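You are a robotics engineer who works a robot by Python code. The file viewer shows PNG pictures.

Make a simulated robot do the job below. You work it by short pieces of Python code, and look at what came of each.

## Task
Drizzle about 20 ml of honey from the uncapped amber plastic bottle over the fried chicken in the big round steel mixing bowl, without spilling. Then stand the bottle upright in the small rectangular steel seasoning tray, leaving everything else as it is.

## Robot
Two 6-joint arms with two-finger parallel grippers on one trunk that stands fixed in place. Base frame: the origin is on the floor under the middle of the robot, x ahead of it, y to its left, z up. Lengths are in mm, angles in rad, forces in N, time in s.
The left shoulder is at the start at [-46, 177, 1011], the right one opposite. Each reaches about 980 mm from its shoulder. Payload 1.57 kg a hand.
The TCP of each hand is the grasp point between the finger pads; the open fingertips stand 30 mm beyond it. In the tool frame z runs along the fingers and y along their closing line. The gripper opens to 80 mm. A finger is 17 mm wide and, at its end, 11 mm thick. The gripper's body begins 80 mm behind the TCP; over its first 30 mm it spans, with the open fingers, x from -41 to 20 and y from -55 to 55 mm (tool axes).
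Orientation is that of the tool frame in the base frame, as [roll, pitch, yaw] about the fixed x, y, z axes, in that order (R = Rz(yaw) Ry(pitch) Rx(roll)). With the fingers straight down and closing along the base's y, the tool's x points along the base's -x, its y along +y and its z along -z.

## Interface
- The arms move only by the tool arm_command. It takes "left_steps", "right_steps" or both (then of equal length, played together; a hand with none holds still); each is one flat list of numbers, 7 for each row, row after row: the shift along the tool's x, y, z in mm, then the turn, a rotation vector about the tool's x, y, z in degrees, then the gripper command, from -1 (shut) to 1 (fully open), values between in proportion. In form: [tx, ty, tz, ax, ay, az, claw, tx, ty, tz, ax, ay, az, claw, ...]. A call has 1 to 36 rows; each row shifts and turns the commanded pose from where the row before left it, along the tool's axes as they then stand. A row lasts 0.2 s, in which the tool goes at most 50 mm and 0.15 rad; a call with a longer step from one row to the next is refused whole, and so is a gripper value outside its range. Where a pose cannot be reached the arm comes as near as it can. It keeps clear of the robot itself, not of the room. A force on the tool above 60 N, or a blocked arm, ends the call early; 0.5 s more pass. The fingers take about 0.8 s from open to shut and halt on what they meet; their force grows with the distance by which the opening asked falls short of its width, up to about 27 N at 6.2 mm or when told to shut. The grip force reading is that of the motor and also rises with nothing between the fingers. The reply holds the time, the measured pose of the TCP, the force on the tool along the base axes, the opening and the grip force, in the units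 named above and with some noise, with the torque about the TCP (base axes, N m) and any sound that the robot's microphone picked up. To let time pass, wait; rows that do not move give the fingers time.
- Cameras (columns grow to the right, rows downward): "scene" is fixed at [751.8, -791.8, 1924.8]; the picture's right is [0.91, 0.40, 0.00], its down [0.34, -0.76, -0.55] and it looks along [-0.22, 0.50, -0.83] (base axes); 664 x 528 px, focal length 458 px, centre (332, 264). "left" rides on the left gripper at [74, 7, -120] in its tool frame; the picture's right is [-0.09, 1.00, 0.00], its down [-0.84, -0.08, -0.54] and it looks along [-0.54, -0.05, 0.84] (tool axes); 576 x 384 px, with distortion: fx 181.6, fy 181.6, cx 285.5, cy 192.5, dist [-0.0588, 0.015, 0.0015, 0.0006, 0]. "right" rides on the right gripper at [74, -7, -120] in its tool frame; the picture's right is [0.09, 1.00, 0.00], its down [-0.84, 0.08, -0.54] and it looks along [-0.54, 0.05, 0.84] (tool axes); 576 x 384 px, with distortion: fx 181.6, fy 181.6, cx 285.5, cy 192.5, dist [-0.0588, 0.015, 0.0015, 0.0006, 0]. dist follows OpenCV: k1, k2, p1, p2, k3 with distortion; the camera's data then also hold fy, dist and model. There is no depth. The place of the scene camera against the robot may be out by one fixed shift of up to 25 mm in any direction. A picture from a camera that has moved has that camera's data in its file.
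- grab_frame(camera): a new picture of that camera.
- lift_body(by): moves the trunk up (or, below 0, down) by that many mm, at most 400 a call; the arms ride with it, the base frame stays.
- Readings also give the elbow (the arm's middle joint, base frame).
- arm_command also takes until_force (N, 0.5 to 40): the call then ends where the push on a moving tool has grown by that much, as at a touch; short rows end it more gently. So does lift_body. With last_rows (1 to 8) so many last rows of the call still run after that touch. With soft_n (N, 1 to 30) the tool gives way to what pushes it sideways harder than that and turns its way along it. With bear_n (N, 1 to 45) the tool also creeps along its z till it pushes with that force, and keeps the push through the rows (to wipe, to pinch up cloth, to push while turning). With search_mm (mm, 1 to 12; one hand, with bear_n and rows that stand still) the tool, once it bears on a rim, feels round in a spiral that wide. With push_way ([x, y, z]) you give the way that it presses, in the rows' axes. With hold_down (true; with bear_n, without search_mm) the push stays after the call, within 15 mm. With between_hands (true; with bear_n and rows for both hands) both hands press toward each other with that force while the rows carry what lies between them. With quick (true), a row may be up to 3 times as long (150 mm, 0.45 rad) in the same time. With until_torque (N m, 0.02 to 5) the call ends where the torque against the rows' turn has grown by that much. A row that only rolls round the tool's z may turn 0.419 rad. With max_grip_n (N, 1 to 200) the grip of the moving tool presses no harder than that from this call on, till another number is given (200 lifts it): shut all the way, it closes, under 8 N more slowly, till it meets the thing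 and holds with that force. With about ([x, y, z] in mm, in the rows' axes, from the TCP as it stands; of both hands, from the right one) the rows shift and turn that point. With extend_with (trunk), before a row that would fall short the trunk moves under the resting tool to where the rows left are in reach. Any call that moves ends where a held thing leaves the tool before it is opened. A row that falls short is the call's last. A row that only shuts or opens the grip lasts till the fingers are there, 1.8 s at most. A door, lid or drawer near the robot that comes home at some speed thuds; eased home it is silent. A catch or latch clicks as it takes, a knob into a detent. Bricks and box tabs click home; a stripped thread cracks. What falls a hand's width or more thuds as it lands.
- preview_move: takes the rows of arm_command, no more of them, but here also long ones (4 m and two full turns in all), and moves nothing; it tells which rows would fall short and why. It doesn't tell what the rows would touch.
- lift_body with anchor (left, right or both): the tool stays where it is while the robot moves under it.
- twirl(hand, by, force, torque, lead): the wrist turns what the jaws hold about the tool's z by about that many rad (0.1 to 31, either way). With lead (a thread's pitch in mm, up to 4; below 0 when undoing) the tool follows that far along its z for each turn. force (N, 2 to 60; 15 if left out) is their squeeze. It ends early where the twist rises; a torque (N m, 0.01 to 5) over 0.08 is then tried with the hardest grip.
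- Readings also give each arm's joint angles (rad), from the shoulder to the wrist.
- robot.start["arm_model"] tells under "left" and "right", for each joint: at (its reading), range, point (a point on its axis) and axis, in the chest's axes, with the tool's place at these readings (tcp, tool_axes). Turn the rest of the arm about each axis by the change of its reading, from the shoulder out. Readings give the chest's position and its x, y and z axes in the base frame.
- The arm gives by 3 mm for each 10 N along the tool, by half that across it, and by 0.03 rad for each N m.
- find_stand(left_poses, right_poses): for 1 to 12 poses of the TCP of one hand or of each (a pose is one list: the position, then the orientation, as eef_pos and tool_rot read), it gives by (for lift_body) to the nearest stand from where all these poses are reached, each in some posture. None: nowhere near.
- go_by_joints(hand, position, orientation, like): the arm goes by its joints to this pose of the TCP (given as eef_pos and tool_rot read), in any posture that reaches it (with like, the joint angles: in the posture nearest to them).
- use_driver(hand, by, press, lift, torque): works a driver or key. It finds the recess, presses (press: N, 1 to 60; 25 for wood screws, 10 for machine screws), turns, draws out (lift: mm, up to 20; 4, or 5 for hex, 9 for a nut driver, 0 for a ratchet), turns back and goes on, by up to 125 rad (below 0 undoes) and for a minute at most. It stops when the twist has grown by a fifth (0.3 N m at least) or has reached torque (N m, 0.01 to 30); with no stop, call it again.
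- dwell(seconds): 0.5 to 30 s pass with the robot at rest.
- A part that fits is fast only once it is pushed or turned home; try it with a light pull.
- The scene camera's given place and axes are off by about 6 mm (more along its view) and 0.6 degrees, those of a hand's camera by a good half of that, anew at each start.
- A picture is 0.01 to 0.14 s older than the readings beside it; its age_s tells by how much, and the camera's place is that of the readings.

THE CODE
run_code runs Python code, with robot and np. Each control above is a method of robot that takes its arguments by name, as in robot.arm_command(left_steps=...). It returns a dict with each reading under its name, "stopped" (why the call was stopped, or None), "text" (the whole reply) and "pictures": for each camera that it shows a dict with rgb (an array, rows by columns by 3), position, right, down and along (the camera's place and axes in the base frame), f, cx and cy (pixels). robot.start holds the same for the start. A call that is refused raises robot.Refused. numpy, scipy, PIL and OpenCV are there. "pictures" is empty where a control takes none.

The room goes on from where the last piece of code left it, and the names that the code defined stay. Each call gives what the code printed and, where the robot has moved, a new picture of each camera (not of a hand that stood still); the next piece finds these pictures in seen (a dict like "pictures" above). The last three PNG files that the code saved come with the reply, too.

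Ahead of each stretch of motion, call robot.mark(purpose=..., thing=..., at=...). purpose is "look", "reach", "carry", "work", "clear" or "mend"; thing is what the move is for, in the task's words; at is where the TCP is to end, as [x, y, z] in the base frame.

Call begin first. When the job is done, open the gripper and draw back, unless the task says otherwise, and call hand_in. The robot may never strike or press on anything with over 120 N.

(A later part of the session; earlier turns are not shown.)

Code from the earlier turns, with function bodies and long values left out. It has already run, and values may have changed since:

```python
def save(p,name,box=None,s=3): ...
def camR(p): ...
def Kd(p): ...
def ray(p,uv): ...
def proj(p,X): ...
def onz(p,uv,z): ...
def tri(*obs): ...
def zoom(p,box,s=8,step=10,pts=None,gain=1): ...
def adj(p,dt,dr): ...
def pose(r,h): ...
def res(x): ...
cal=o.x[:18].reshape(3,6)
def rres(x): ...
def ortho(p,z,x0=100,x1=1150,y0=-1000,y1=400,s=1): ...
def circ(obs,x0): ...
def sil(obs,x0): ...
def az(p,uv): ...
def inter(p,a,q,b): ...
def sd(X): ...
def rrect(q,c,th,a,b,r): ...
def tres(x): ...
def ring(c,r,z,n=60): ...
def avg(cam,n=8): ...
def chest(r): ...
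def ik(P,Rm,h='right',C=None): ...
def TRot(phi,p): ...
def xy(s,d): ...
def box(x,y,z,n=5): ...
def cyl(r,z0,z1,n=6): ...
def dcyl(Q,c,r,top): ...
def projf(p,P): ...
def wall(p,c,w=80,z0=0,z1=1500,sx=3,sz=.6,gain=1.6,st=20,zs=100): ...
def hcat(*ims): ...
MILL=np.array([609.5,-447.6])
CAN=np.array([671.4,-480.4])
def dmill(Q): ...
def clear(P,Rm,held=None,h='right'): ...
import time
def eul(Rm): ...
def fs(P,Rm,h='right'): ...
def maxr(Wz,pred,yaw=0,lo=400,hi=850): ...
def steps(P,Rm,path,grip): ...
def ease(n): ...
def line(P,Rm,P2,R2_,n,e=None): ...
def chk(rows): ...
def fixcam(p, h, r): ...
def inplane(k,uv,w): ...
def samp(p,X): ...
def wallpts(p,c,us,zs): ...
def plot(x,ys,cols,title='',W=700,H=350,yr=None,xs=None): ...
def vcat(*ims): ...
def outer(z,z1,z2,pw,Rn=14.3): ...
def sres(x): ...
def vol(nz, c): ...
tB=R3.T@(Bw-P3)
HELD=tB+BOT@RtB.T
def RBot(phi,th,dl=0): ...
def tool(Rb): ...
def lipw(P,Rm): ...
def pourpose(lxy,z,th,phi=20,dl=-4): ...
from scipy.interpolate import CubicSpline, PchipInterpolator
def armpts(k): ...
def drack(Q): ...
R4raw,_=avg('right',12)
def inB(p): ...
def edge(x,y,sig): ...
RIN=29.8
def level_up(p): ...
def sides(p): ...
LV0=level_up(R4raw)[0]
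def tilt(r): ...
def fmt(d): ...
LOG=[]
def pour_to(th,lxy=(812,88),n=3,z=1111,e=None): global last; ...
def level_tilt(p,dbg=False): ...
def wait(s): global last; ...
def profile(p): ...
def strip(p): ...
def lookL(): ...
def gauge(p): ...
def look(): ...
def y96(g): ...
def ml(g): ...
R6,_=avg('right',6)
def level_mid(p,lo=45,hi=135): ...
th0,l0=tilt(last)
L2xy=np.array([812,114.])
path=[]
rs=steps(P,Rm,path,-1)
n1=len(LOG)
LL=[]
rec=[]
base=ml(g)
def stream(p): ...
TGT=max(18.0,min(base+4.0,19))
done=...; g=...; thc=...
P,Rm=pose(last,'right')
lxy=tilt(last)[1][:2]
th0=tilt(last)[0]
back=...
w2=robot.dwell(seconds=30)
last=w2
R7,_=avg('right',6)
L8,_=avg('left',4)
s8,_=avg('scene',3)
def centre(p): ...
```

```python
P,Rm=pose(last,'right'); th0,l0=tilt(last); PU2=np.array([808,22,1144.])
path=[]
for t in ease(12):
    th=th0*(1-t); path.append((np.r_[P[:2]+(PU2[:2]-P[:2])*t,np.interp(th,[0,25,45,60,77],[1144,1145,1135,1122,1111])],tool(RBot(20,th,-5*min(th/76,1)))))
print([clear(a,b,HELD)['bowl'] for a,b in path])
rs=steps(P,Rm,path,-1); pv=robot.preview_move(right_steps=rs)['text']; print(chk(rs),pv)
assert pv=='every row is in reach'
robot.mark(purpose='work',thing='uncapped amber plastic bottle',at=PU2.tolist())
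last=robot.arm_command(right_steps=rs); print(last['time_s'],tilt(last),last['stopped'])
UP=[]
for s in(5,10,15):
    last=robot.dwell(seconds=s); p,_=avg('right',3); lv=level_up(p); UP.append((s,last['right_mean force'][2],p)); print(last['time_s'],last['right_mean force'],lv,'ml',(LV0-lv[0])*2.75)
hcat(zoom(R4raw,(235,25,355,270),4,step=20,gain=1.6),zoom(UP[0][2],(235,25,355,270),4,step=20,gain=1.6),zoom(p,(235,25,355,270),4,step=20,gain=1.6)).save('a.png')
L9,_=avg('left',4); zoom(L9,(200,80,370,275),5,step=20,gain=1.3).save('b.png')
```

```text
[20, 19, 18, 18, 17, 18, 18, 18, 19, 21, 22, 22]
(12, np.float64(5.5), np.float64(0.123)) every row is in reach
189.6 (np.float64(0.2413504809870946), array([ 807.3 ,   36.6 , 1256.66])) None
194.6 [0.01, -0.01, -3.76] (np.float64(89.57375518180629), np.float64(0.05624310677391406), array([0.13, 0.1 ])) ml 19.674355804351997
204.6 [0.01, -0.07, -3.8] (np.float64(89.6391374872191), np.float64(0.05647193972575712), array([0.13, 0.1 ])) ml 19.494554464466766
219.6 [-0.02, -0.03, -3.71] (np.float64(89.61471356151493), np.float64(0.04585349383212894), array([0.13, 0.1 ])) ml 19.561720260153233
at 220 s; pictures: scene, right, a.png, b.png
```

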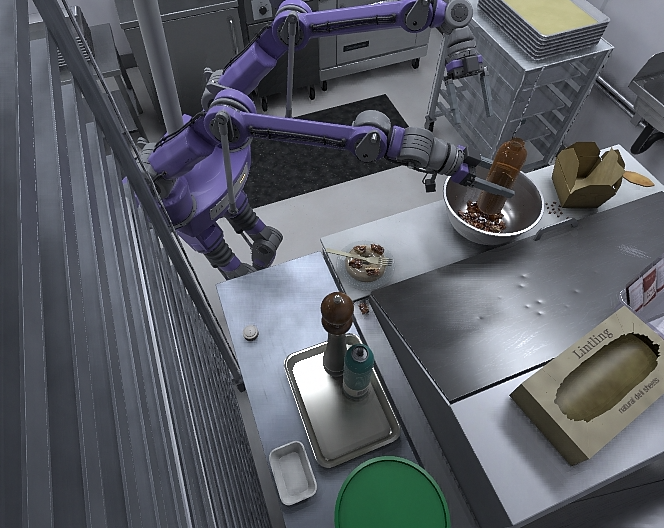

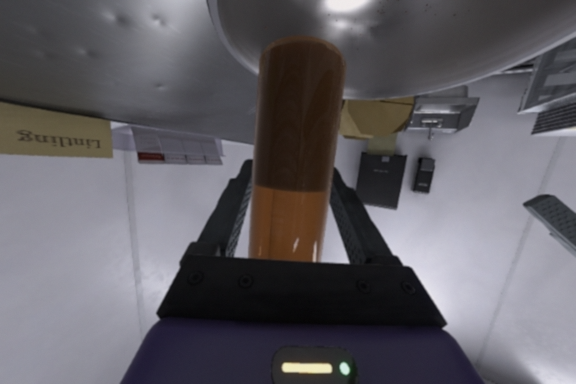

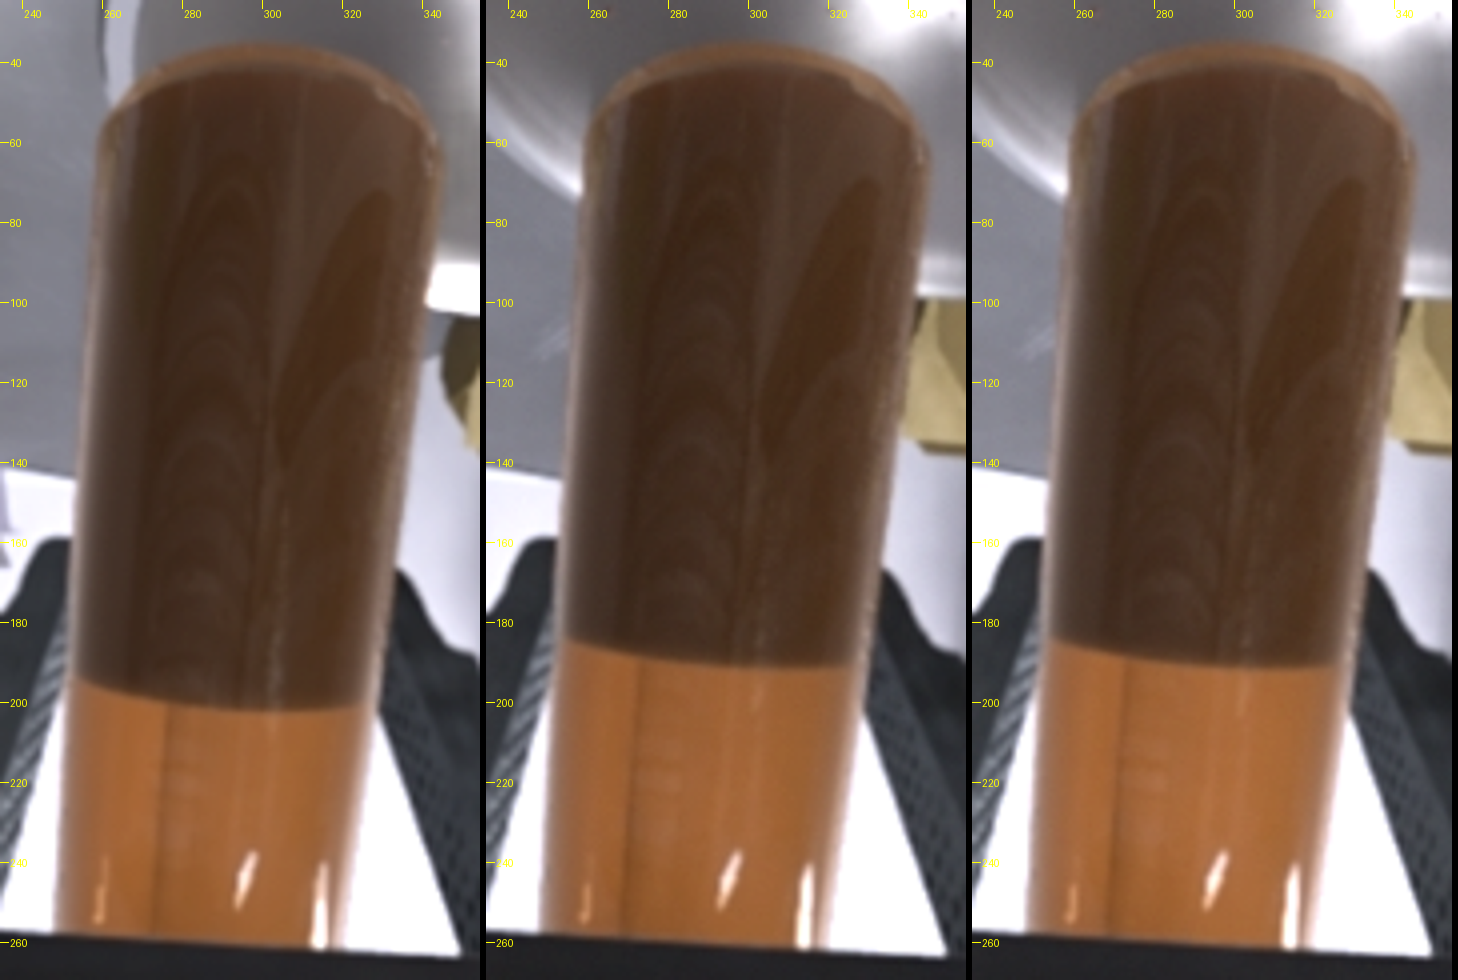

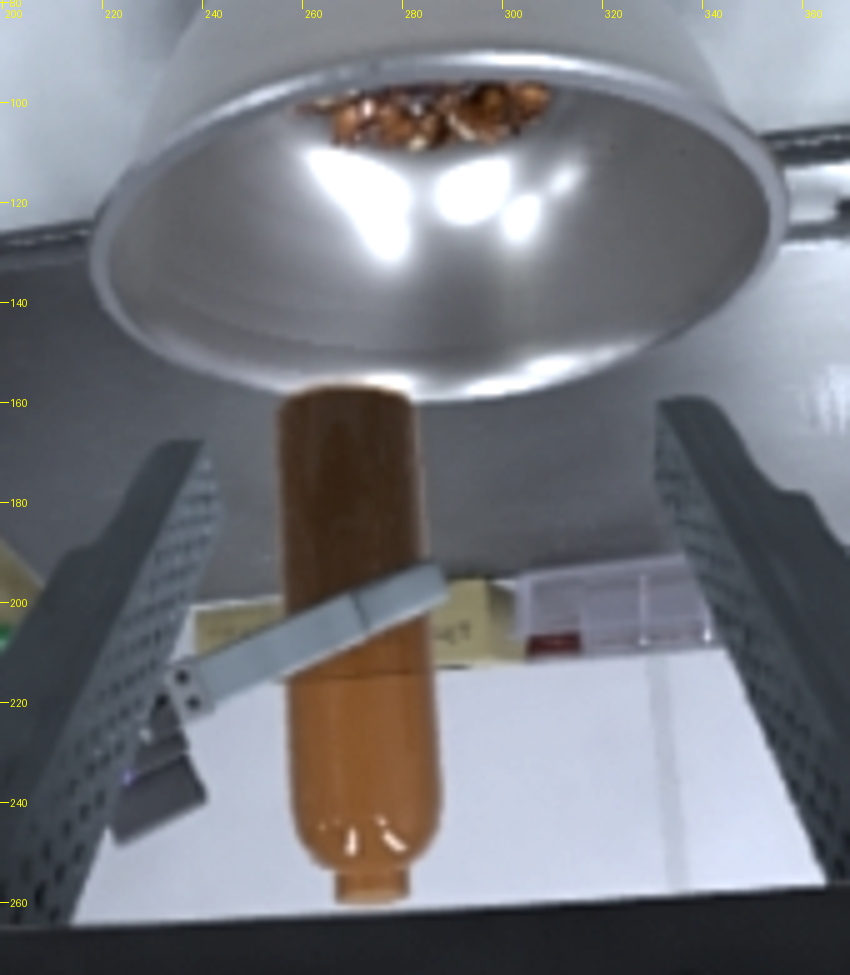

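```python
def handpts(op):
    a=op/2
    return np.vstack([box((-9,9),(-a-11,-a),(-10,30)),box((-9,9),(a,a+11),(-10,30)),box((-10,10),(-a-15,-a),(-80,-10),7),box((-10,10),(a,a+15),(-80,-10),7),box((-41,20),(-55,55),(-112,-80),7),box((-50,20),(-30,30),(-130,-80)),cyl(43,-180,-112,8),box((-45,45),(-48,48),(-265,-180),7),box((55,92),(-25,12),(-140,-105),3)])
HAND=handpts(61)
def bpose(s,d,ps,z):
    Rm=tool(RBot(-45+ps,0)); off=Rm@tB; return np.r_[xy(s,d)-off[:2],z],Rm
def score(c): return min(c['rackA'],c['rackH'],c['mill'],c['can'])
for d,z in((600,1110),(660,1095),(720,1075),(760,1060),(800,1045),(840,1035),(872,1025)):
    best=sorted([(score(c),s,ps,c) for s in(-5,10,25,40,56) for ps in(-10,-3,4,11,18) for c in[clear(*bpose(s,d,ps,z),HELD)]],key=lambda x:-x[0])[:3]
    for b in best: print(d,b[:3],{k:b[3][k] for k in('rackA','rackH','mill','can')})
for s in(52,56):
  for d in(865,875,885):
    for ps in(12,16,20):
        c=clear(*bpose(s,d,ps,993),HELD); print(s,d,ps,{k:c[k] for k in('rackA','mill','can')},c['q'])
```

```text
600 (96, 25, -10) {'rackA': 103, 'rackH': 130, 'mill': 96, 'can': 165}
600 (94, 40, -3) {'rackA': 96, 'rackH': 140, 'mill': 94, 'can': 163}
600 (92, 10, -10) {'rackA': 92, 'rackH': 115, 'mill': 103, 'can': 172}
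660 (72, -5, -10) {'rackA': 72, 'rackH': 100, 'mill': 73, 'can': 130}
660 (61, 10, -10) {'rackA': 80, 'rackH': 115, 'mill': 61, 'can': 120}
660 (61, 10, -3) {'rackA': 67, 'rackH': 110, 'mill': 61, 'can': 122}
720 (55, -5, -10) {'rackA': 58, 'rackH': 100, 'mill': 55, 'can': 91}
720 (46, -5, -3) {'rackA': 46, 'rackH': 95, 'mill': 58, 'can': 90}
720 (46, 10, -3) {'rackA': 54, 'rackH': 110, 'mill': 46, 'can': 78}
760 (40, -5, -3) {'rackA': 40, 'rackH': 95, 'mill': 48, 'can': 74}
760 (38, -5, -10) {'rackA': 51, 'rackH': 100, 'mill': 38, 'can': 77}
760 (36, 10, -3) {'rackA': 47, 'rackH': 110, 'mill': 36, 'can': 60}
800 (32, -5, -3) {'rackA': 34, 'rackH': 95, 'mill': 32, 'can': 67}
800 (26, 10, 4) {'rackA': 29, 'rackH': 96, 'mill': 26, 'can': 53}
800 (24, -5, -10) {'rackA': 45, 'rackH': 100, 'mill': 24, 'can': 66}
840 (29, -5, -3) {'rackA': 29, 'rackH': 95, 'mill': 30, 'can': 59}
840 (25, 10, 4) {'rackA': 25, 'rackH': 96, 'mill': 26, 'can': 52}
840 (21, -5, -10) {'rackA': 36, 'rackH': 100, 'mill': 21, 'can': 50}
872 (23, 10, -3) {'rackA': 23, 'rackH': 110, 'mill': 25, 'can': 37}
872 (19, -5, -10) {'rackA': 24, 'rackH': 100, 'mill': 19, 'can': 43}
872 (19, 25, 4) {'rackA': 19, 'rackH': 111, 'mill': 22, 'can': 30}
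52 865 12 {'rackA': 18, 'mill': 10, 'can': 17} [ 0.51  0.63  2.06 -0.18  0.28]
52 865 16 {'rackA': 12, 'mill': 17, 'can': 19} [0.53 0.63 2.06 0.14 0.27]
52 865 20 {'rackA': 6, 'mill': 23, 'can': 21} [0.56 0.64 2.06 0.45 0.3 ]
52 875 12 {'rackA': 13, 'mill': 12, 'can': 14} [ 0.51  0.66  2.04 -0.17  0.28]
52 875 16 {'rackA': 11, 'mill': 20, 'can': 20} [0.54 0.66 2.04 0.16 0.27]
52 875 20 {'rackA': 5, 'mill': 27, 'can': 24} [0.56 0.66 2.04 0.46 0.3 ]
52 885 12 {'rackA': 7, 'mill': 15, 'can': 13} [ 0.52  0.68  2.01 -0.15  0.28]
52 885 16 {'rackA': 6, 'mill': 23, 'can': 18} [0.54 0.68 2.02 0.17 0.28]
52 885 20 {'rackA': 2, 'mill': 30, 'can': 23} [0.57 0.69 2.02 0.47 0.3 ]
56 865 12 {'rackA': 18, 'mill': 6, 'can': 13} [ 0.5   0.64  2.05 -0.21  0.28]
56 865 16 {'rackA': 13, 'mill': 13, 'can': 15} [0.53 0.64 2.06 0.12 0.27]
56 865 20 {'rackA': 7, 'mill': 20, 'can': 17} [0.55 0.64 2.06 0.43 0.29]
56 875 12 {'rackA': 12, 'mill': 9, 'can': 10} [ 0.51  0.66  2.03 -0.19  0.28]
56 875 16 {'rackA': 12, 'mill': 16, 'can': 16} [0.53 0.66 2.04 0.13 0.27]
56 875 20 {'rackA': 7, 'mill': 23, 'can': 20} [0.56 0.66 2.04 0.44 0.3 ]
56 885 12 {'rackA': 7, 'mill': 12, 'can': 9} [ 0.51  0.68  2.01 -0.17  0.28]
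56 885 16 {'rackA': 6, 'mill': 19, 'can': 14} [0.54 0.68 2.01 0.15 0.27]
56 885 20 {'rackA': 4, 'mill': 27, 'can': 20} [0.56 0.69 2.01 0.45 0.3 ]
at 220 s; pictures: none, as the robot has not moved
```

```python
P,Rm=pose(last,'right'); b0=P+Rm@tB; s0,d0=sd(b0)
W_=np.array([[s0,d0,65,P[2]],[330,555,33,1140],[110,590,6,1118],[25,660,-3,1095],[10,745,-1,1070]])
tt=np.r_[0,np.cumsum(np.linalg.norm(np.diff(W_[:,[0,1,3]],axis=0),axis=1))]; tt/=tt[-1]
sp=CubicSpline(tt,W_,bc_type='natural'); n=26
path=[bpose(*sp(t)) for t in ease(n)]
cs=[clear(a,b,HELD) for a,b in path]
for (a,b),c in list(zip(path,cs))[1::2]: print(sd(a).round(),round(a[2]),c)
rs=steps(P,Rm,path,-1); pv=robot.preview_move(right_steps=rs)['text']; print(chk(rs),pv)
PF,RF=bpose(53,868,15.5,993)
assert pv=='every row is in reach' and min(score(c) for c in cs)>30 and min(c['bowl'] for c in cs)>15 and chk(rs)[1]<50
robot.mark(purpose='carry',thing='uncapped amber plastic bottle to the small rectangular steel seasoning tray',at=PF.tolist())
last=robot.arm_command(right_steps=rs); r8=last; print(last['text'])
```

```text
[577. 555.] 1146 {'q': array([-0.2 ,  0.69,  1.47,  0.36,  0.28]), 'rackA': 156, 'rackH': 466, 'mill': 309, 'can': 365, 'bowl': 24, 'plate': 143, 'low': 1054}
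[545. 555.] 1146 {'q': array([-0.2 ,  0.58,  1.55,  0.15,  0.26]), 'rackA': 147, 'rackH': 437, 'mill': 309, 'can': 362, 'bowl': 24, 'plate': 132, 'low': 1054}
[496. 553.] 1145 {'q': array([-0.19,  0.45,  1.64, -0.19,  0.26]), 'rackA': 138, 'rackH': 396, 'mill': 306, 'can': 347, 'bowl': 24, 'plate': 124, 'low': 1054}
[434. 552.] 1144 {'q': array([-0.18,  0.31,  1.72, -0.56,  0.3 ]), 'rackA': 133, 'rackH': 350, 'mill': 278, 'can': 319, 'bowl': 54, 'plate': 85, 'low': 1052}
[363. 552.] 1142 {'q': array([-0.15,  0.17,  1.78, -0.83,  0.39]), 'rackA': 144, 'rackH': 304, 'mill': 241, 'can': 273, 'bowl': 122, 'plate': 75, 'low': 1050}
[286. 553.] 1138 {'q': array([-0.12,  0.03,  1.83, -0.99,  0.49]), 'rackA': 158, 'rackH': 261, 'mill': 181, 'can': 223, 'bowl': 198, 'plate': 71, 'low': 1046}
[207. 559.] 1131 {'q': array([-0.06, -0.07,  1.86, -1.06,  0.58]), 'rackA': 149, 'rackH': 223, 'mill': 130, 'can': 189, 'bowl': 275, 'plate': 65, 'low': 1040}
[133. 577.] 1122 {'q': array([ 0.04, -0.12,  1.9 , -1.08,  0.63]), 'rackA': 131, 'rackH': 188, 'mill': 106, 'can': 174, 'bowl': 350, 'plate': 61, 'low': 1030}
[ 68. 610.] 1110 {'q': array([ 0.18, -0.1 ,  1.94, -1.06,  0.63]), 'rackA': 103, 'rackH': 154, 'mill': 78, 'can': 146, 'bowl': 402, 'plate': 108, 'low': 1018}
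[ 27. 654.] 1096 {'q': array([ 0.3 , -0.01,  1.99, -1.01,  0.58]), 'rackA': 76, 'rackH': 126, 'mill': 52, 'can': 115, 'bowl': 435, 'plate': 150, 'low': 1004}
[ 13. 698.] 1083 {'q': array([ 0.38,  0.1 ,  2.02, -0.94,  0.52]), 'rackA': 58, 'rackH': 113, 'mill': 46, 'can': 88, 'bowl': 448, 'plate': 160, 'low': 991}
[ 11. 730.] 1073 {'q': array([ 0.42,  0.19,  2.03, -0.87,  0.47]), 'rackA': 49, 'rackH': 109, 'mill': 42, 'can': 70, 'bowl': 454, 'plate': 166, 'low': 982}
[ 10. 742.] 1070 {'q': array([ 0.43,  0.22,  2.03, -0.84,  0.45]), 'rackA': 46, 'rackH': 108, 'mill': 42, 'can': 65, 'bowl': 456, 'plate': 168, 'low': 978}
(26, np.float64(39.5), np.float64(0.085)) every row is in reach
time_s: 225.1
left_eef_pos: [691.1, 224.1, 1159.0]
left_tool_rot: [-3.142, 0.838, 2.305]
left_contact_force: [1.2, -0.6, 1.2]
left_ft_torque: [0.0, -0.01, -0.02]
left_grip_width: 80.1
left_gripper_force: 0.1
left_joint angles: [0.283, 0.651, 0.0, 1.251, 0.855, 1.157, -1.351]
left_elbow: [188.4, 233.8, 1256.5]
right_eef_pos: [532.2, -519.9, 1066.8]
right_tool_rot: [3.132, 1.19, 2.322]
right_contact_force: [-0.2, 0.0, -4.3]
right_ft_torque: [0.04, 0.01, -0.02]
right_grip_width: 60.0
right_gripper_force: 21.3
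right_joint angles: [0.436, 0.223, 0.0, 2.04, -0.838, 0.445, 0.988]
right_elbow: [64.2, -210.1, 1332.0]
right joints allow a turn about the tool's z of: [1.92, -4.014]
trunk travel left (down, up): [-291.0, 36.0]
chest position: [-76.1, -0.2, 1014.6]
chest axes: [[0.9921, 0.0, -0.1253], [0.0, 1.0, 0.0003], [0.1253, -0.0003, 0.9921]]
at 225 s; pictures: scene, right
```

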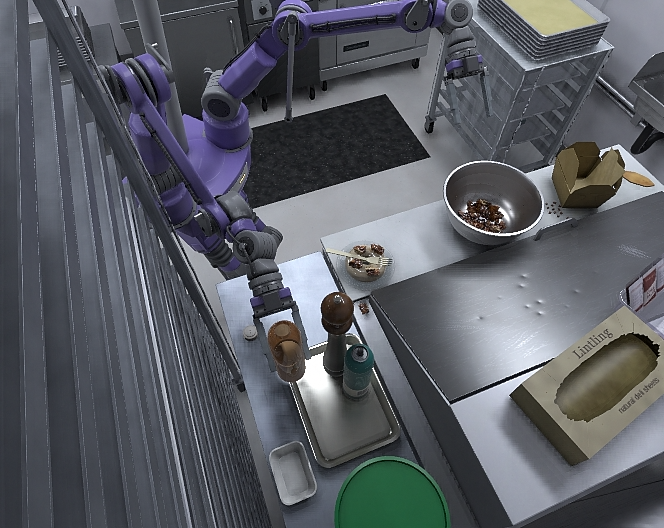

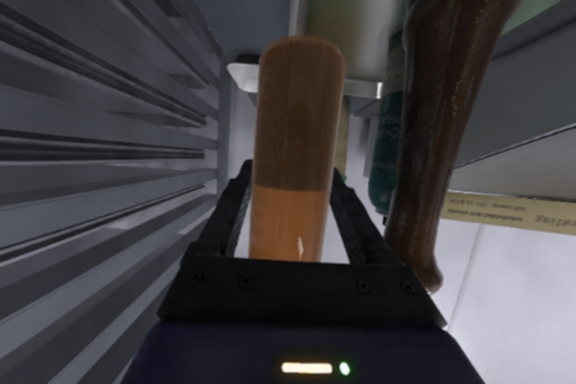

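```python
R8raw,_=avg('right',8); s9,_=avg('scene',4); s9=adj(s9,cal[0,:3],cal[0,3:])
R8=adj(R8raw,.6*(fixcam(R8raw,'right',r8)['position']-R8raw['position']),np.zeros(3))
def seg(a,b,z,n=30): return np.c_[np.linspace(xy(*a),xy(*b),n),np.full(n,z)]
pts=np.vstack([seg((1,720),(1,920),918),seg((20,946),(165,946),918),seg((16,720),(16,910),900),seg((30,926),(160,926),900),ring(xy(53,868),30.8,901,40),ring(CAN,29,1080,30),ring(CAN,29,960,30),ring(MILL,18,1050,30),ring(MILL,22,970,30),ring(MILL,30,1175,30)])
zoom(R8,(200,0,520,300),4,step=20,pts=proj(R8,pts),gain=2.2).save('a.png')
k=ik(*pose(r8,'right')); A=armpts(k); P,Rm=pose(r8,'right')
zoom(s9,(70,30,400,440),3,step=20,pts=proj(s9,np.vstack([A[300:],P+HAND@Rm.T])),gain=1.4).save('b.png')
hcat(zoom(R8,(215,45,275,105),12,gain=1.3),zoom(s9,(90,45,190,165),7,gain=1.6)).save('c.png')
```

```text
at 227 s; pictures: a.png, b.png, c.png
```

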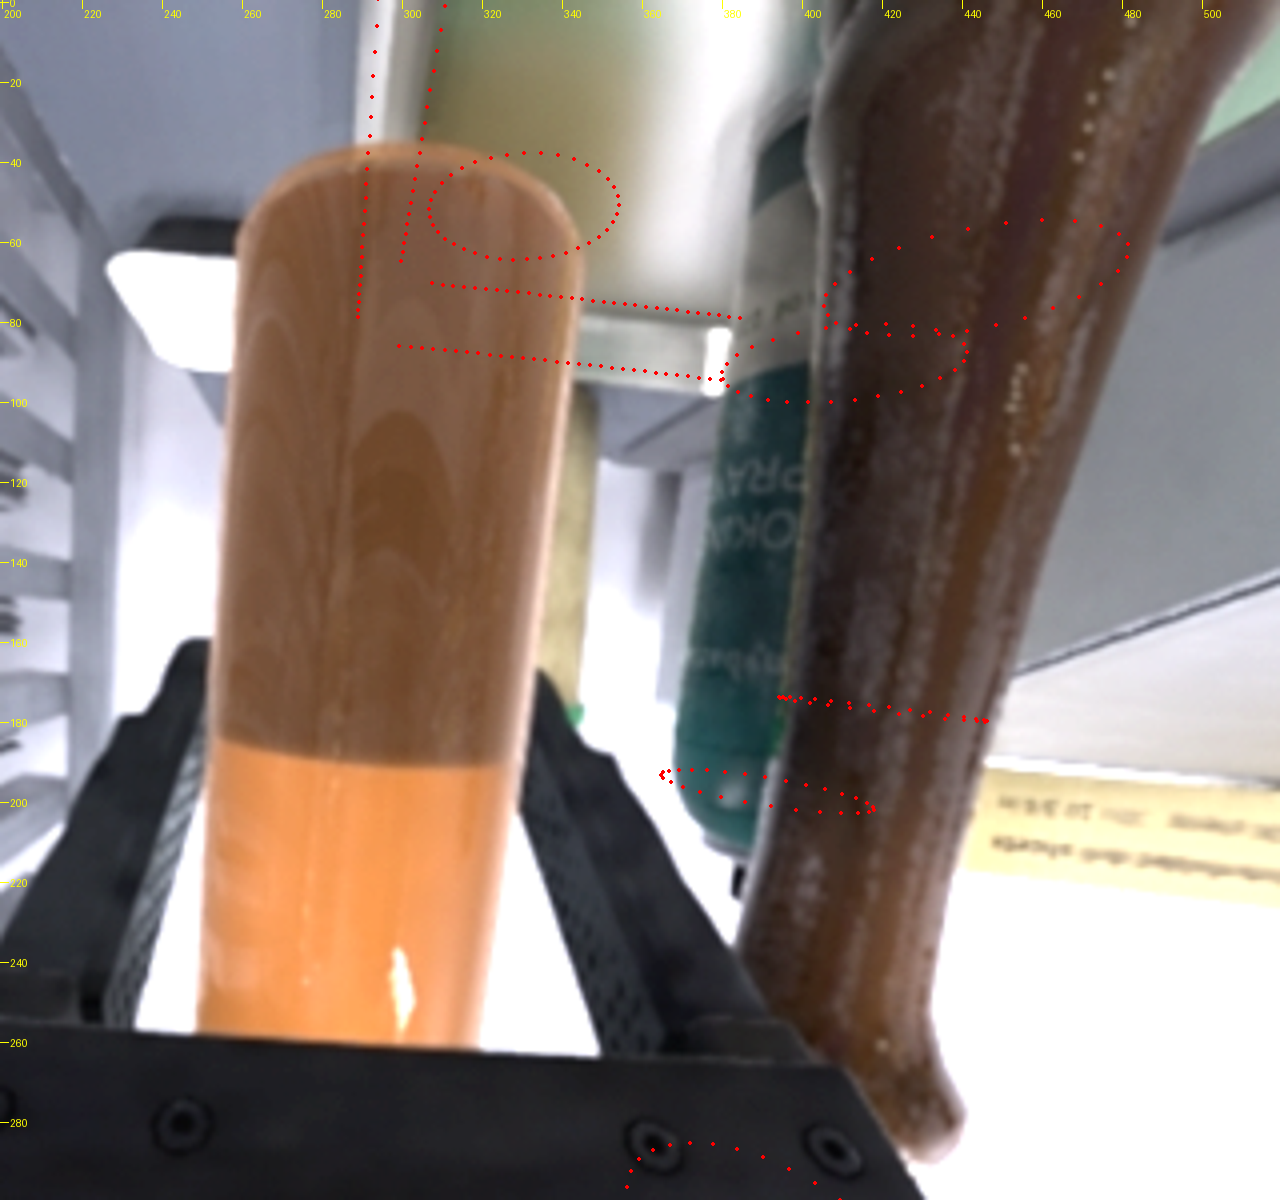

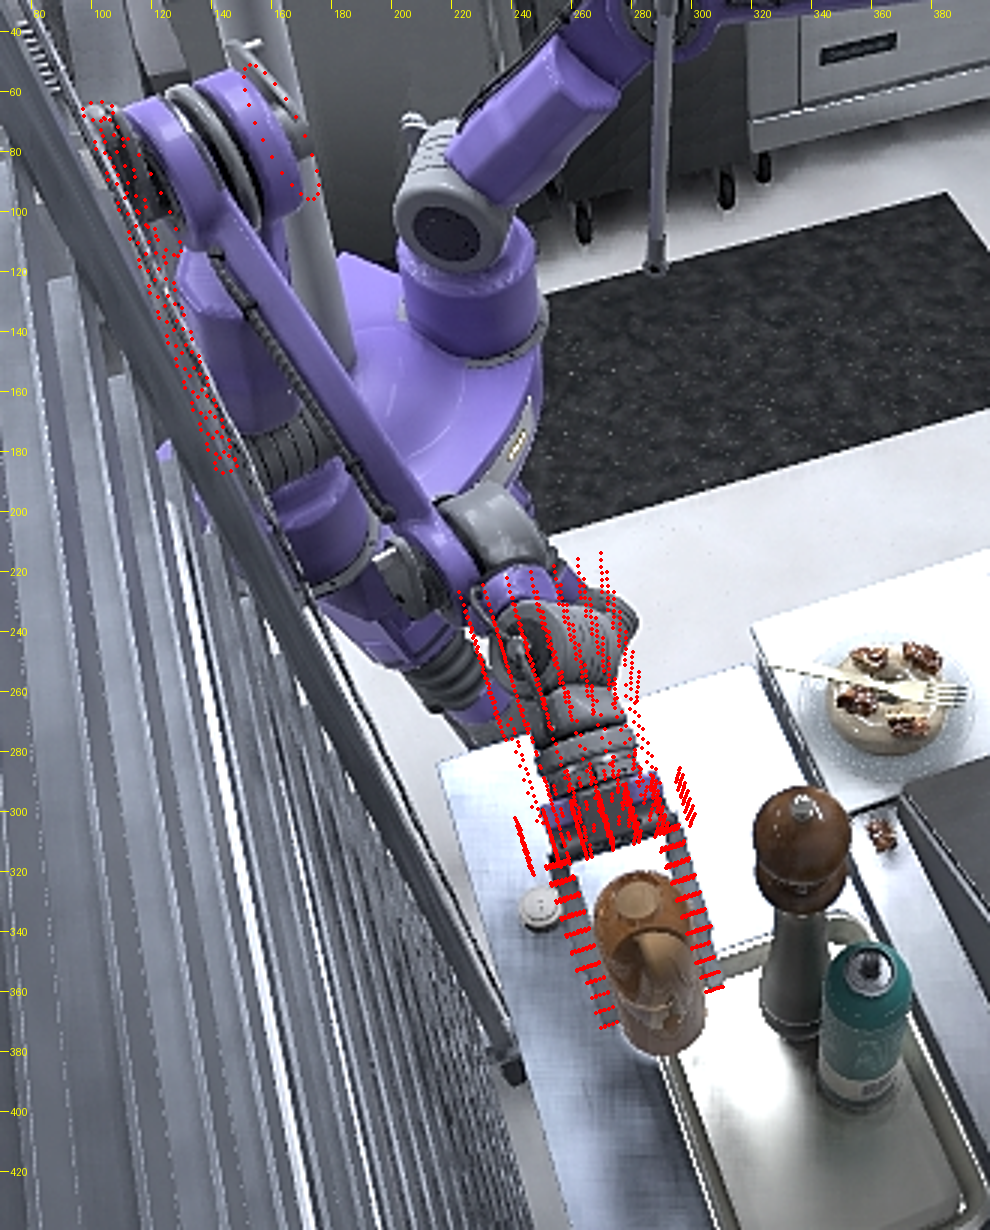

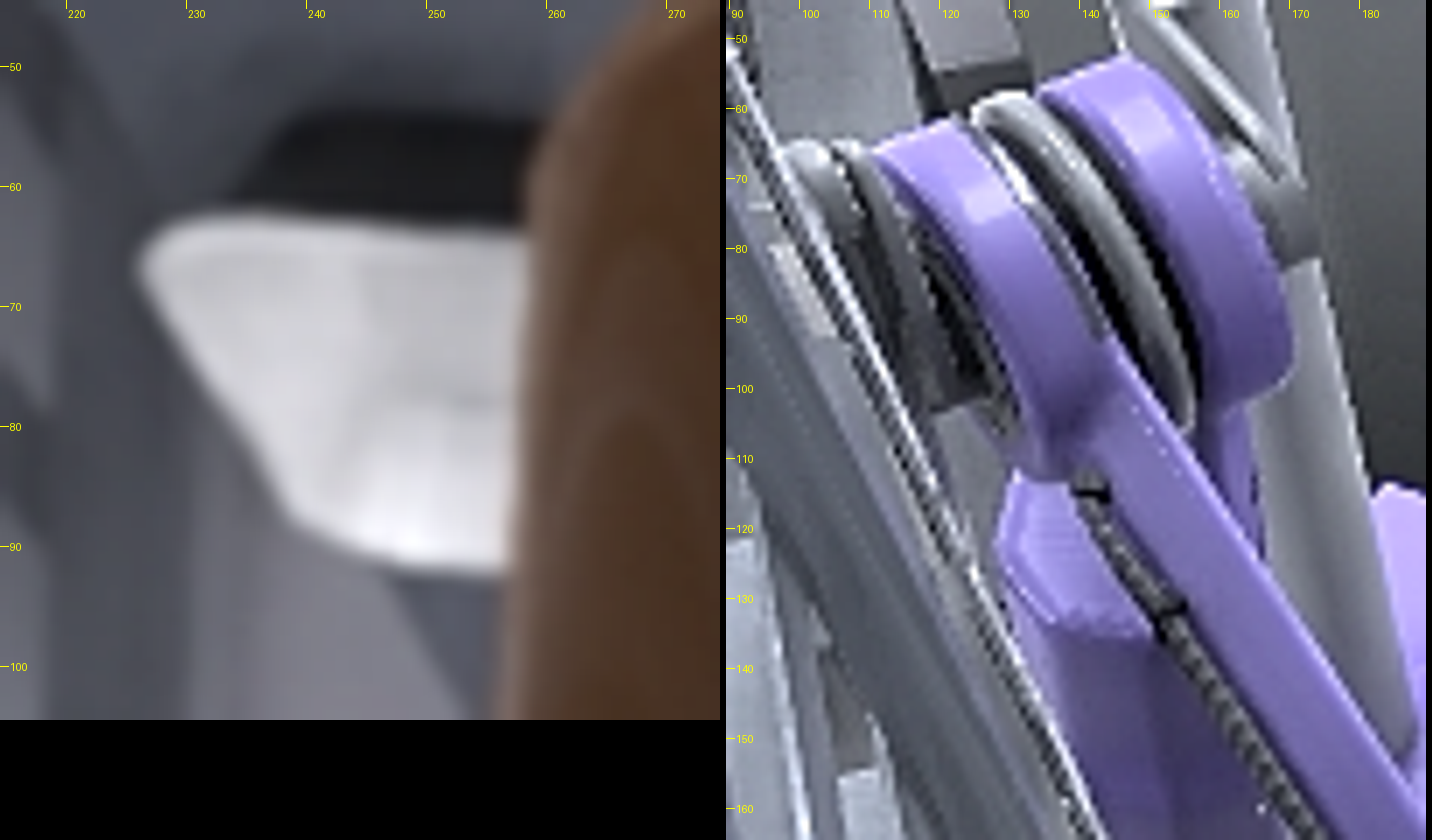

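```python
P,Rm=pose(r8,'right'); s0,d0=sd(P+Rm@tB)
W_=np.array([[s0,d0,-1,P[2]],[18,808,4,1050],[41,852,10.5,1035],[54,866,13.5,1021],[54,866,13.5,1003]])
tt=np.r_[0,np.cumsum(np.linalg.norm(np.diff(W_[:,[0,1,3]],axis=0),axis=1))]; tt/=tt[-1]
sp=PchipInterpolator(tt,W_); n=16
path=[bpose(*sp(t)) for t in ease(n)]
cs=[clear(a,b,HELD) for a,b in path]
for (a,b),c in list(zip(path,cs))[1::2]: print(sd(a+b@tB).round(),round(a[2]),c)
rs=steps(P,Rm,path,-1); pv=robot.preview_move(right_steps=rs)['text']; print(chk(rs),pv)
assert pv=='every row is in reach' and min(score(c) for c in cs)>=9
robot.mark(purpose='carry',thing='uncapped amber plastic bottle to the small rectangular steel seasoning tray',at=bpose(54,866,13.5,993)[0].tolist())
last=robot.arm_command(right_steps=rs); r9=last; print(last['text'])
P,Rm=pose(last,'right'); print(sd(P+Rm@tB),(P+Rm@tB)[2],tilt(last),sd(last['right_elbow']))
s9,_=avg('scene',3); s9=adj(s9,cal[0,:3],cal[0,3:]); zoom(s9,(80,60,420,480),3,step=20,gain=1.3).save('a.png')
```

```text
[  9. 754.] 1065 {'q': array([ 0.44,  0.25,  2.04, -0.82,  0.44]), 'rackA': 43, 'rackH': 107, 'mill': 41, 'can': 61, 'bowl': 458, 'plate': 167, 'low': 974}
[ 11. 772.] 1060 {'q': array([ 0.46,  0.29,  2.03, -0.77,  0.41]), 'rackA': 39, 'rackH': 107, 'mill': 33, 'can': 55, 'bowl': 461, 'plate': 169, 'low': 969}
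[ 15. 795.] 1054 {'q': array([ 0.48,  0.36,  2.03, -0.67,  0.37]), 'rackA': 34, 'rackH': 107, 'mill': 21, 'can': 49, 'bowl': 465, 'plate': 173, 'low': 962}
[ 23. 822.] 1046 {'q': array([ 0.5 ,  0.43,  2.01, -0.51,  0.33]), 'rackA': 30, 'rackH': 101, 'mill': 14, 'can': 39, 'bowl': 471, 'plate': 177, 'low': 955}
[ 37. 846.] 1038 {'q': array([ 0.51,  0.51,  1.99, -0.3 ,  0.29]), 'rackA': 27, 'rackH': 99, 'mill': 8, 'can': 27, 'bowl': 475, 'plate': 180, 'low': 946}
[ 52. 864.] 1026 {'q': array([ 0.52,  0.58,  1.98, -0.09,  0.28]), 'rackA': 18, 'rackH': 98, 'mill': 7, 'can': 17, 'bowl': 476, 'plate': 178, 'low': 934}
[ 54. 866.] 1011 {'q': array([ 0.52,  0.61,  2.01, -0.07,  0.27]), 'rackA': 17, 'rackH': 98, 'mill': 12, 'can': 16, 'bowl': 475, 'plate': 171, 'low': 919}
[ 54. 866.] 1003 {'q': array([ 0.52,  0.62,  2.03, -0.07,  0.27]), 'rackA': 17, 'rackH': 98, 'mill': 12, 'can': 16, 'bowl': 475, 'plate': 168, 'low': 912}
(16, np.float64(15.1), np.float64(0.033)) every row is in reach
Traceback (most recent call last):
  File "code53", line 10, in <module>
    assert pv=='every row is in reach' and min(score(c) for c in cs)>=9
           ^^^^^^^^^^^^^^^^^^^^^^^^^^^^^^^^^^^^^^^^^^^^^^^^^^^^^^^^^^^^
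AssertionError
at 227 s; pictures: scene
```

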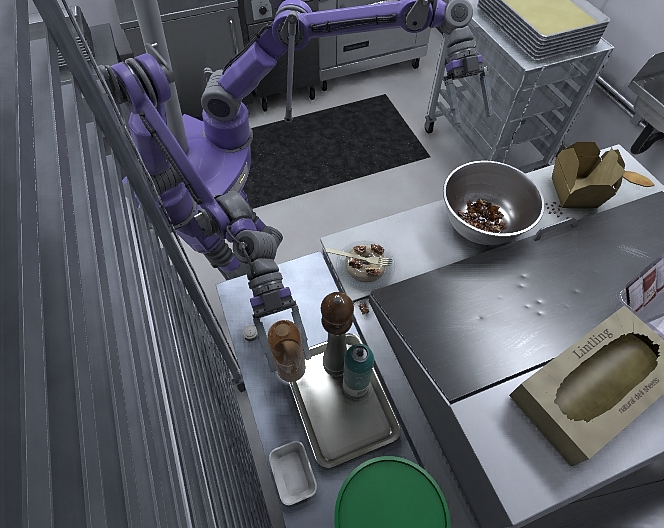

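```python
W_=np.array([[s0,d0,-1,P[2]],[15,803,6,1042],[36,849,12.5,1029],[53,867,15,1018],[53,867,15,1003]])
tt=np.r_[0,np.cumsum(np.linalg.norm(np.diff(W_[:,[0,1,3]],axis=0),axis=1))]; tt/=tt[-1]
sp=PchipInterpolator(tt,W_); n=16
path=[bpose(*sp(t)) for t in ease(n)]
cs=[clear(a,b,HELD) for a,b in path]
for (a,b),c in list(zip(path,cs))[1::2]: print(sd(a+b@tB).round(),round(a[2]),c)
rs=steps(P,Rm,path,-1); pv=robot.preview_move(right_steps=rs)['text']; print(chk(rs),pv)
assert pv=='every row is in reach' and min(score(c) for c in cs)>=12
robot.mark(purpose='carry',thing='uncapped amber plastic bottle to the small rectangular steel seasoning tray',at=bpose(53,867,15,993)[0].tolist())
last=robot.arm_command(right_steps=rs); r9=last; print(last['text'])
P,Rm=pose(last,'right'); print(sd(P+Rm@tB),(P+Rm@tB)[2],tilt(last),sd(last['right_elbow']))
s9,_=avg('scene',3); s9=adj(s9,cal[0,:3],cal[0,3:]); zoom(s9,(80,60,420,480),3,step=20,gain=1.3).save('a.png')
```

```text
[  9. 754.] 1064 {'q': array([ 0.45,  0.25,  2.04, -0.81,  0.43]), 'rackA': 43, 'rackH': 106, 'mill': 41, 'can': 62, 'bowl': 459, 'plate': 167, 'low': 972}
[ 10. 770.] 1056 {'q': array([ 0.47,  0.29,  2.05, -0.72,  0.39]), 'rackA': 37, 'rackH': 104, 'mill': 36, 'can': 55, 'bowl': 465, 'plate': 168, 'low': 964}
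[ 13. 792.] 1046 {'q': array([ 0.5 ,  0.36,  2.06, -0.57,  0.34]), 'rackA': 31, 'rackH': 97, 'mill': 26, 'can': 49, 'bowl': 473, 'plate': 173, 'low': 954}
[ 19. 818.] 1038 {'q': array([ 0.52,  0.43,  2.04, -0.35,  0.3 ]), 'rackA': 24, 'rackH': 87, 'mill': 21, 'can': 44, 'bowl': 482, 'plate': 181, 'low': 946}
[ 32. 843.] 1031 {'q': array([ 0.53,  0.51,  2.02, -0.11,  0.28]), 'rackA': 22, 'rackH': 84, 'mill': 17, 'can': 32, 'bowl': 485, 'plate': 186, 'low': 940}
[ 49. 864.] 1023 {'q': array([0.53, 0.58, 1.99, 0.05, 0.27]), 'rackA': 16, 'rackH': 89, 'mill': 12, 'can': 21, 'bowl': 481, 'plate': 182, 'low': 931}
[ 53. 867.] 1011 {'q': array([0.53, 0.61, 2.01, 0.06, 0.27]), 'rackA': 14, 'rackH': 90, 'mill': 16, 'can': 18, 'bowl': 479, 'plate': 176, 'low': 919}
[ 53. 867.] 1003 {'q': array([0.53, 0.62, 2.03, 0.06, 0.27]), 'rackA': 14, 'rackH': 90, 'mill': 16, 'can': 18, 'bowl': 479, 'plate': 173, 'low': 912}
(16, np.float64(14.9), np.float64(0.033)) every row is in reach
time_s: 230.2
left_eef_pos: [691.1, 224.2, 1159.0]
left_tool_rot: [-3.142, 0.838, 2.305]
left_contact_force: [0.4, 0.0, -0.2]
left_ft_torque: [-0.02, 0.01, 0.01]
left_grip_width: 80.1
left_gripper_force: 0.0
left_joint angles: [0.283, 0.651, 0.0, 1.251, 0.855, 1.157, -1.351]
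left_elbow: [188.4, 233.8, 1256.5]
right_eef_pos: [647.6, -571.8, 1001.3]
right_tool_rot: [-3.131, 1.185, 2.619]
right_contact_force: [-0.5, -0.3, -3.7]
right_ft_torque: [0.02, 0.01, -0.02]
right_grip_width: 60.0
right_gripper_force: 21.8
right_joint angles: [0.524, 0.62, 0.0, 2.032, 0.042, 0.276, 0.017]
right_elbow: [161.6, -276.8, 1266.0]
right joints allow a turn about the tool's z of: [2.967, -2.967]
trunk travel left (down, up): [-291.0, 36.0]
chest position: [-76.1, -0.1, 1014.6]
chest axes: [[0.9921, 0.0, -0.1252], [0.0, 1.0, 0.0002], [0.1252, -0.0002, 0.9921]]
[ 54.41 865.18] 909.7836449424329 (np.float64(0.2872790906358328), array([ 658.02, -561.94, 1111.79])) [-81.46 310.  ]
at 230 s; pictures: scene, right, a.png
```

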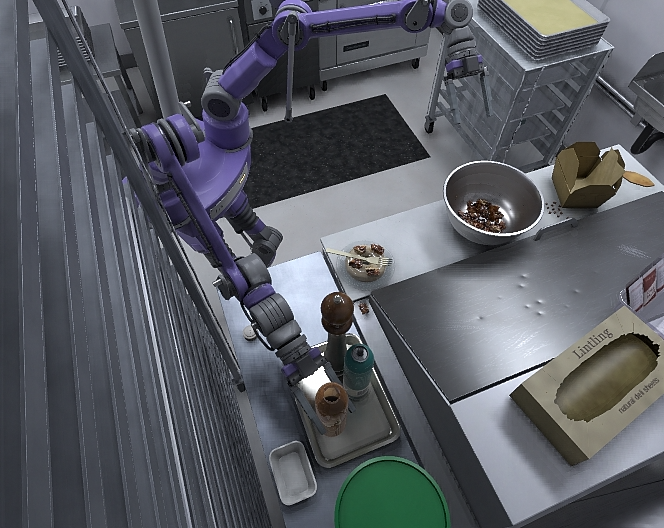

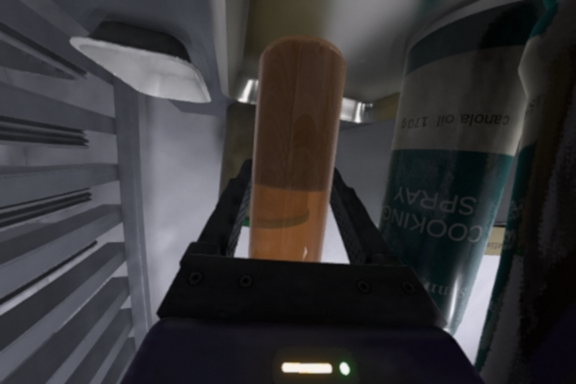

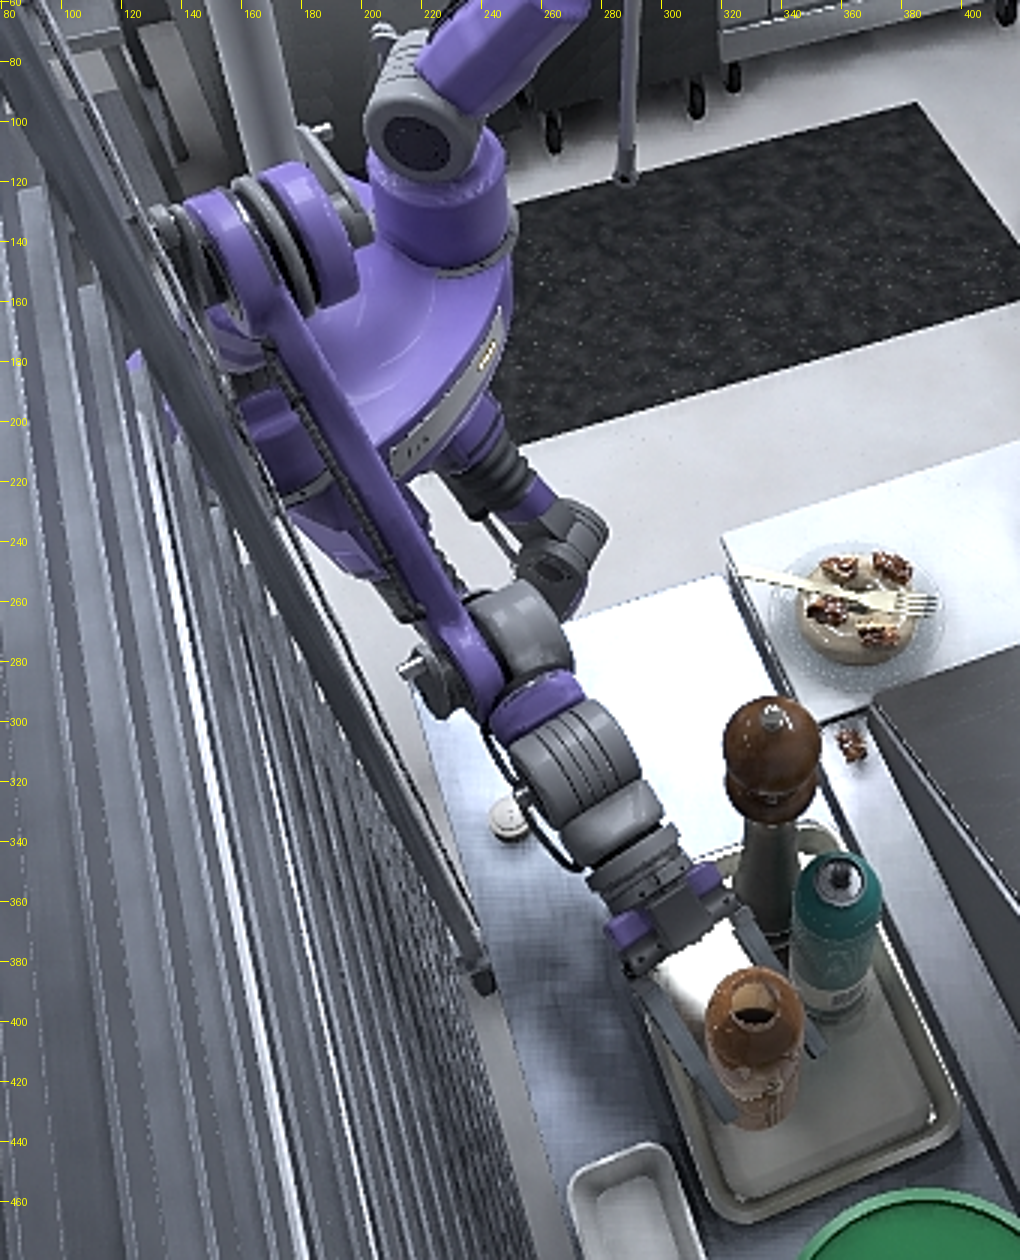

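```python
P,Rm=pose(last,'right'); Rt=bpose(53,867,15,993)[1]
path=line(P,Rm,P+[0,0,-16],Rt,8,np.arange(1,9)/8)
last=robot.arm_command(right_steps=steps(P,Rm,path,-1),until_force=3.5); print(last['stopped'],last['right_eef_pos'],last['right_contact_force'])
last=robot.dwell(seconds=1); print(last['right_eef_pos'],last['right_mean force'],last['right_ft_torque'],tilt(last))
```

```text
stopped in row 6 (right hand): the force on the tool changed by as much as was asked; the commanded pose now lies on the row's line, as far along as the tool got [647.7, -570.9, 993.9] [0.9, -0.1, -4.2]
[646.8, -571.0, 994.7] [0.18, 0.03, -3.59] [0.0, 0.0, 0.0] (np.float64(0.17186385846752464), array([ 656.98, -560.63, 1105.16]))
at 233 s; pictures: scene, right
```

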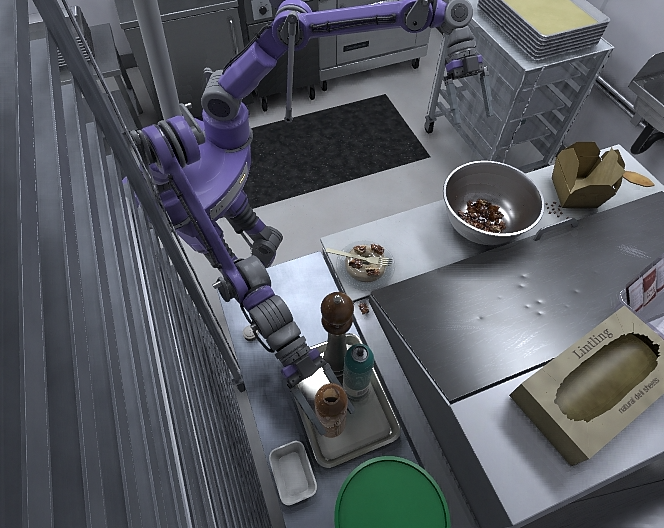

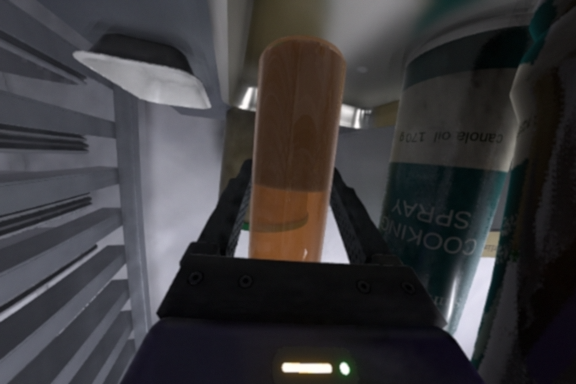

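```python
P,Rm=pose(last,'right')
last=robot.arm_command(right_steps=steps(P,Rm,[(P+[0,0,-1.1],Rm),(P+[0,0,-2.2],Rm)],-1))
last=robot.dwell(seconds=.8); print(last['right_eef_pos'],last['right_mean force'],last['right_ft_torque'],tilt(last))
```

```text
[646.8, -571.0, 994.6] [0.17, -0.86, 3.1] [0.05, -0.01, 0.03] (np.float64(0.06111571809308233), array([ 656.62, -560.67, 1105.1 ]))
at 235 s; pictures: scene
```

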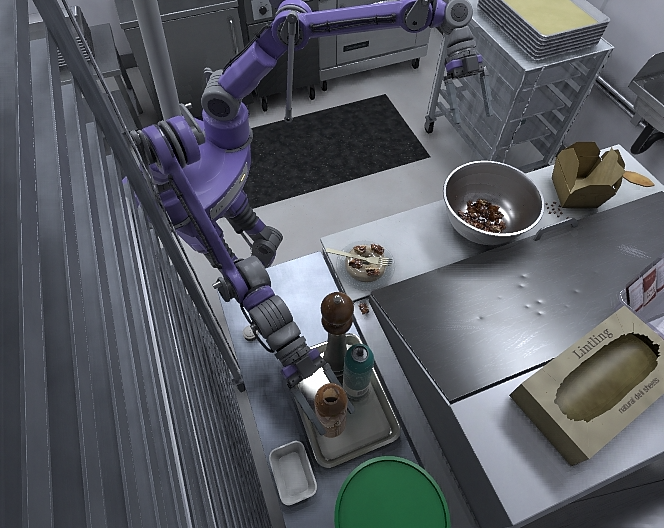

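```python
P,Rm=pose(last,'right'); BF=(P+Rm@tB)[:2]; HAND=handpts(76)
f=np.array([np.cos(np.radians(-30)),np.sin(np.radians(-30)),0])
s0,d0=sd(BF); s1_,d1_=sd(BF-75*f[:2])
W_=np.array([[s0,d0,15,P[2]],[s1_,d1_,14,P[2]+12],[15,715,5,1030],[15,640,-3,1075]])
tt=np.r_[0,np.cumsum(np.linalg.norm(np.diff(W_[:,[0,1,3]],axis=0),axis=1))]; tt/=tt[-1]
sp=PchipInterpolator(tt,W_); n=15
out=[bpose(*sp(t)) for t in ease(n)]
cs=[clear(a,b) for a,b in out]
for (a,b),c in zip(out,cs): print(sd(a).round(),round(a[2]),{k:c[k] for k in('rackA','rackH','mill','can','low')},round(dcyl(a+HAND@b.T,BF,30.8,1106),1))
print(robot.preview_move(right_steps=steps(P,Rm,out,.9))['text'])
robot.mark(purpose='clear',thing='uncapped amber plastic bottle',at=out[-1][0].tolist())
last=robot.arm_command(right_steps=[0,0,0,0,0,0,.9]); print(last['right_eef_pos'],last['right_grip_width'],last['right_contact_force'])
```

```text
[ 53. 858.] 995 {'rackA': 15, 'rackH': 91, 'mill': 13, 'can': 9, 'low': 948} 7.1
[ 50. 850.] 996 {'rackA': 16, 'rackH': 89, 'mill': 13, 'can': 9, 'low': 949} 7.0
[ 47. 837.] 998 {'rackA': 20, 'rackH': 86, 'mill': 14, 'can': 9, 'low': 951} 6.9
[ 42. 820.] 1000 {'rackA': 24, 'rackH': 82, 'mill': 15, 'can': 13, 'low': 954} 9.6
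[ 37. 800.] 1004 {'rackA': 25, 'rackH': 79, 'mill': 15, 'can': 14, 'low': 958} 20.3
[ 31. 779.] 1009 {'rackA': 25, 'rackH': 76, 'mill': 15, 'can': 23, 'low': 962} 36.8
[ 24. 756.] 1015 {'rackA': 28, 'rackH': 79, 'mill': 21, 'can': 39, 'low': 968} 55.4
[ 17. 733.] 1022 {'rackA': 34, 'rackH': 87, 'mill': 25, 'can': 58, 'low': 976} 75.1
[ 15. 711.] 1030 {'rackA': 42, 'rackH': 97, 'mill': 31, 'can': 74, 'low': 984} 94.8
[ 15. 691.] 1040 {'rackA': 50, 'rackH': 102, 'mill': 38, 'can': 89, 'low': 993} 113.5
[ 15. 673.] 1050 {'rackA': 57, 'rackH': 104, 'mill': 49, 'can': 103, 'low': 1003} 130.1
[ 15. 658.] 1059 {'rackA': 64, 'rackH': 110, 'mill': 59, 'can': 115, 'low': 1013} 143.9
[ 15. 646.] 1068 {'rackA': 70, 'rackH': 113, 'mill': 67, 'can': 124, 'low': 1021} 154.4
[ 15. 639.] 1073 {'rackA': 72, 'rackH': 114, 'mill': 73, 'can': 130, 'low': 1027} 161.1
[ 15. 637.] 1075 {'rackA': 72, 'rackH': 114, 'mill': 75, 'can': 132, 'low': 1029} 163.4
every row is in reach
[647.8, -572.9, 994.0] 76.2 [0.3, 0.0, -0.3]
at 237 s; pictures: scene, right
```

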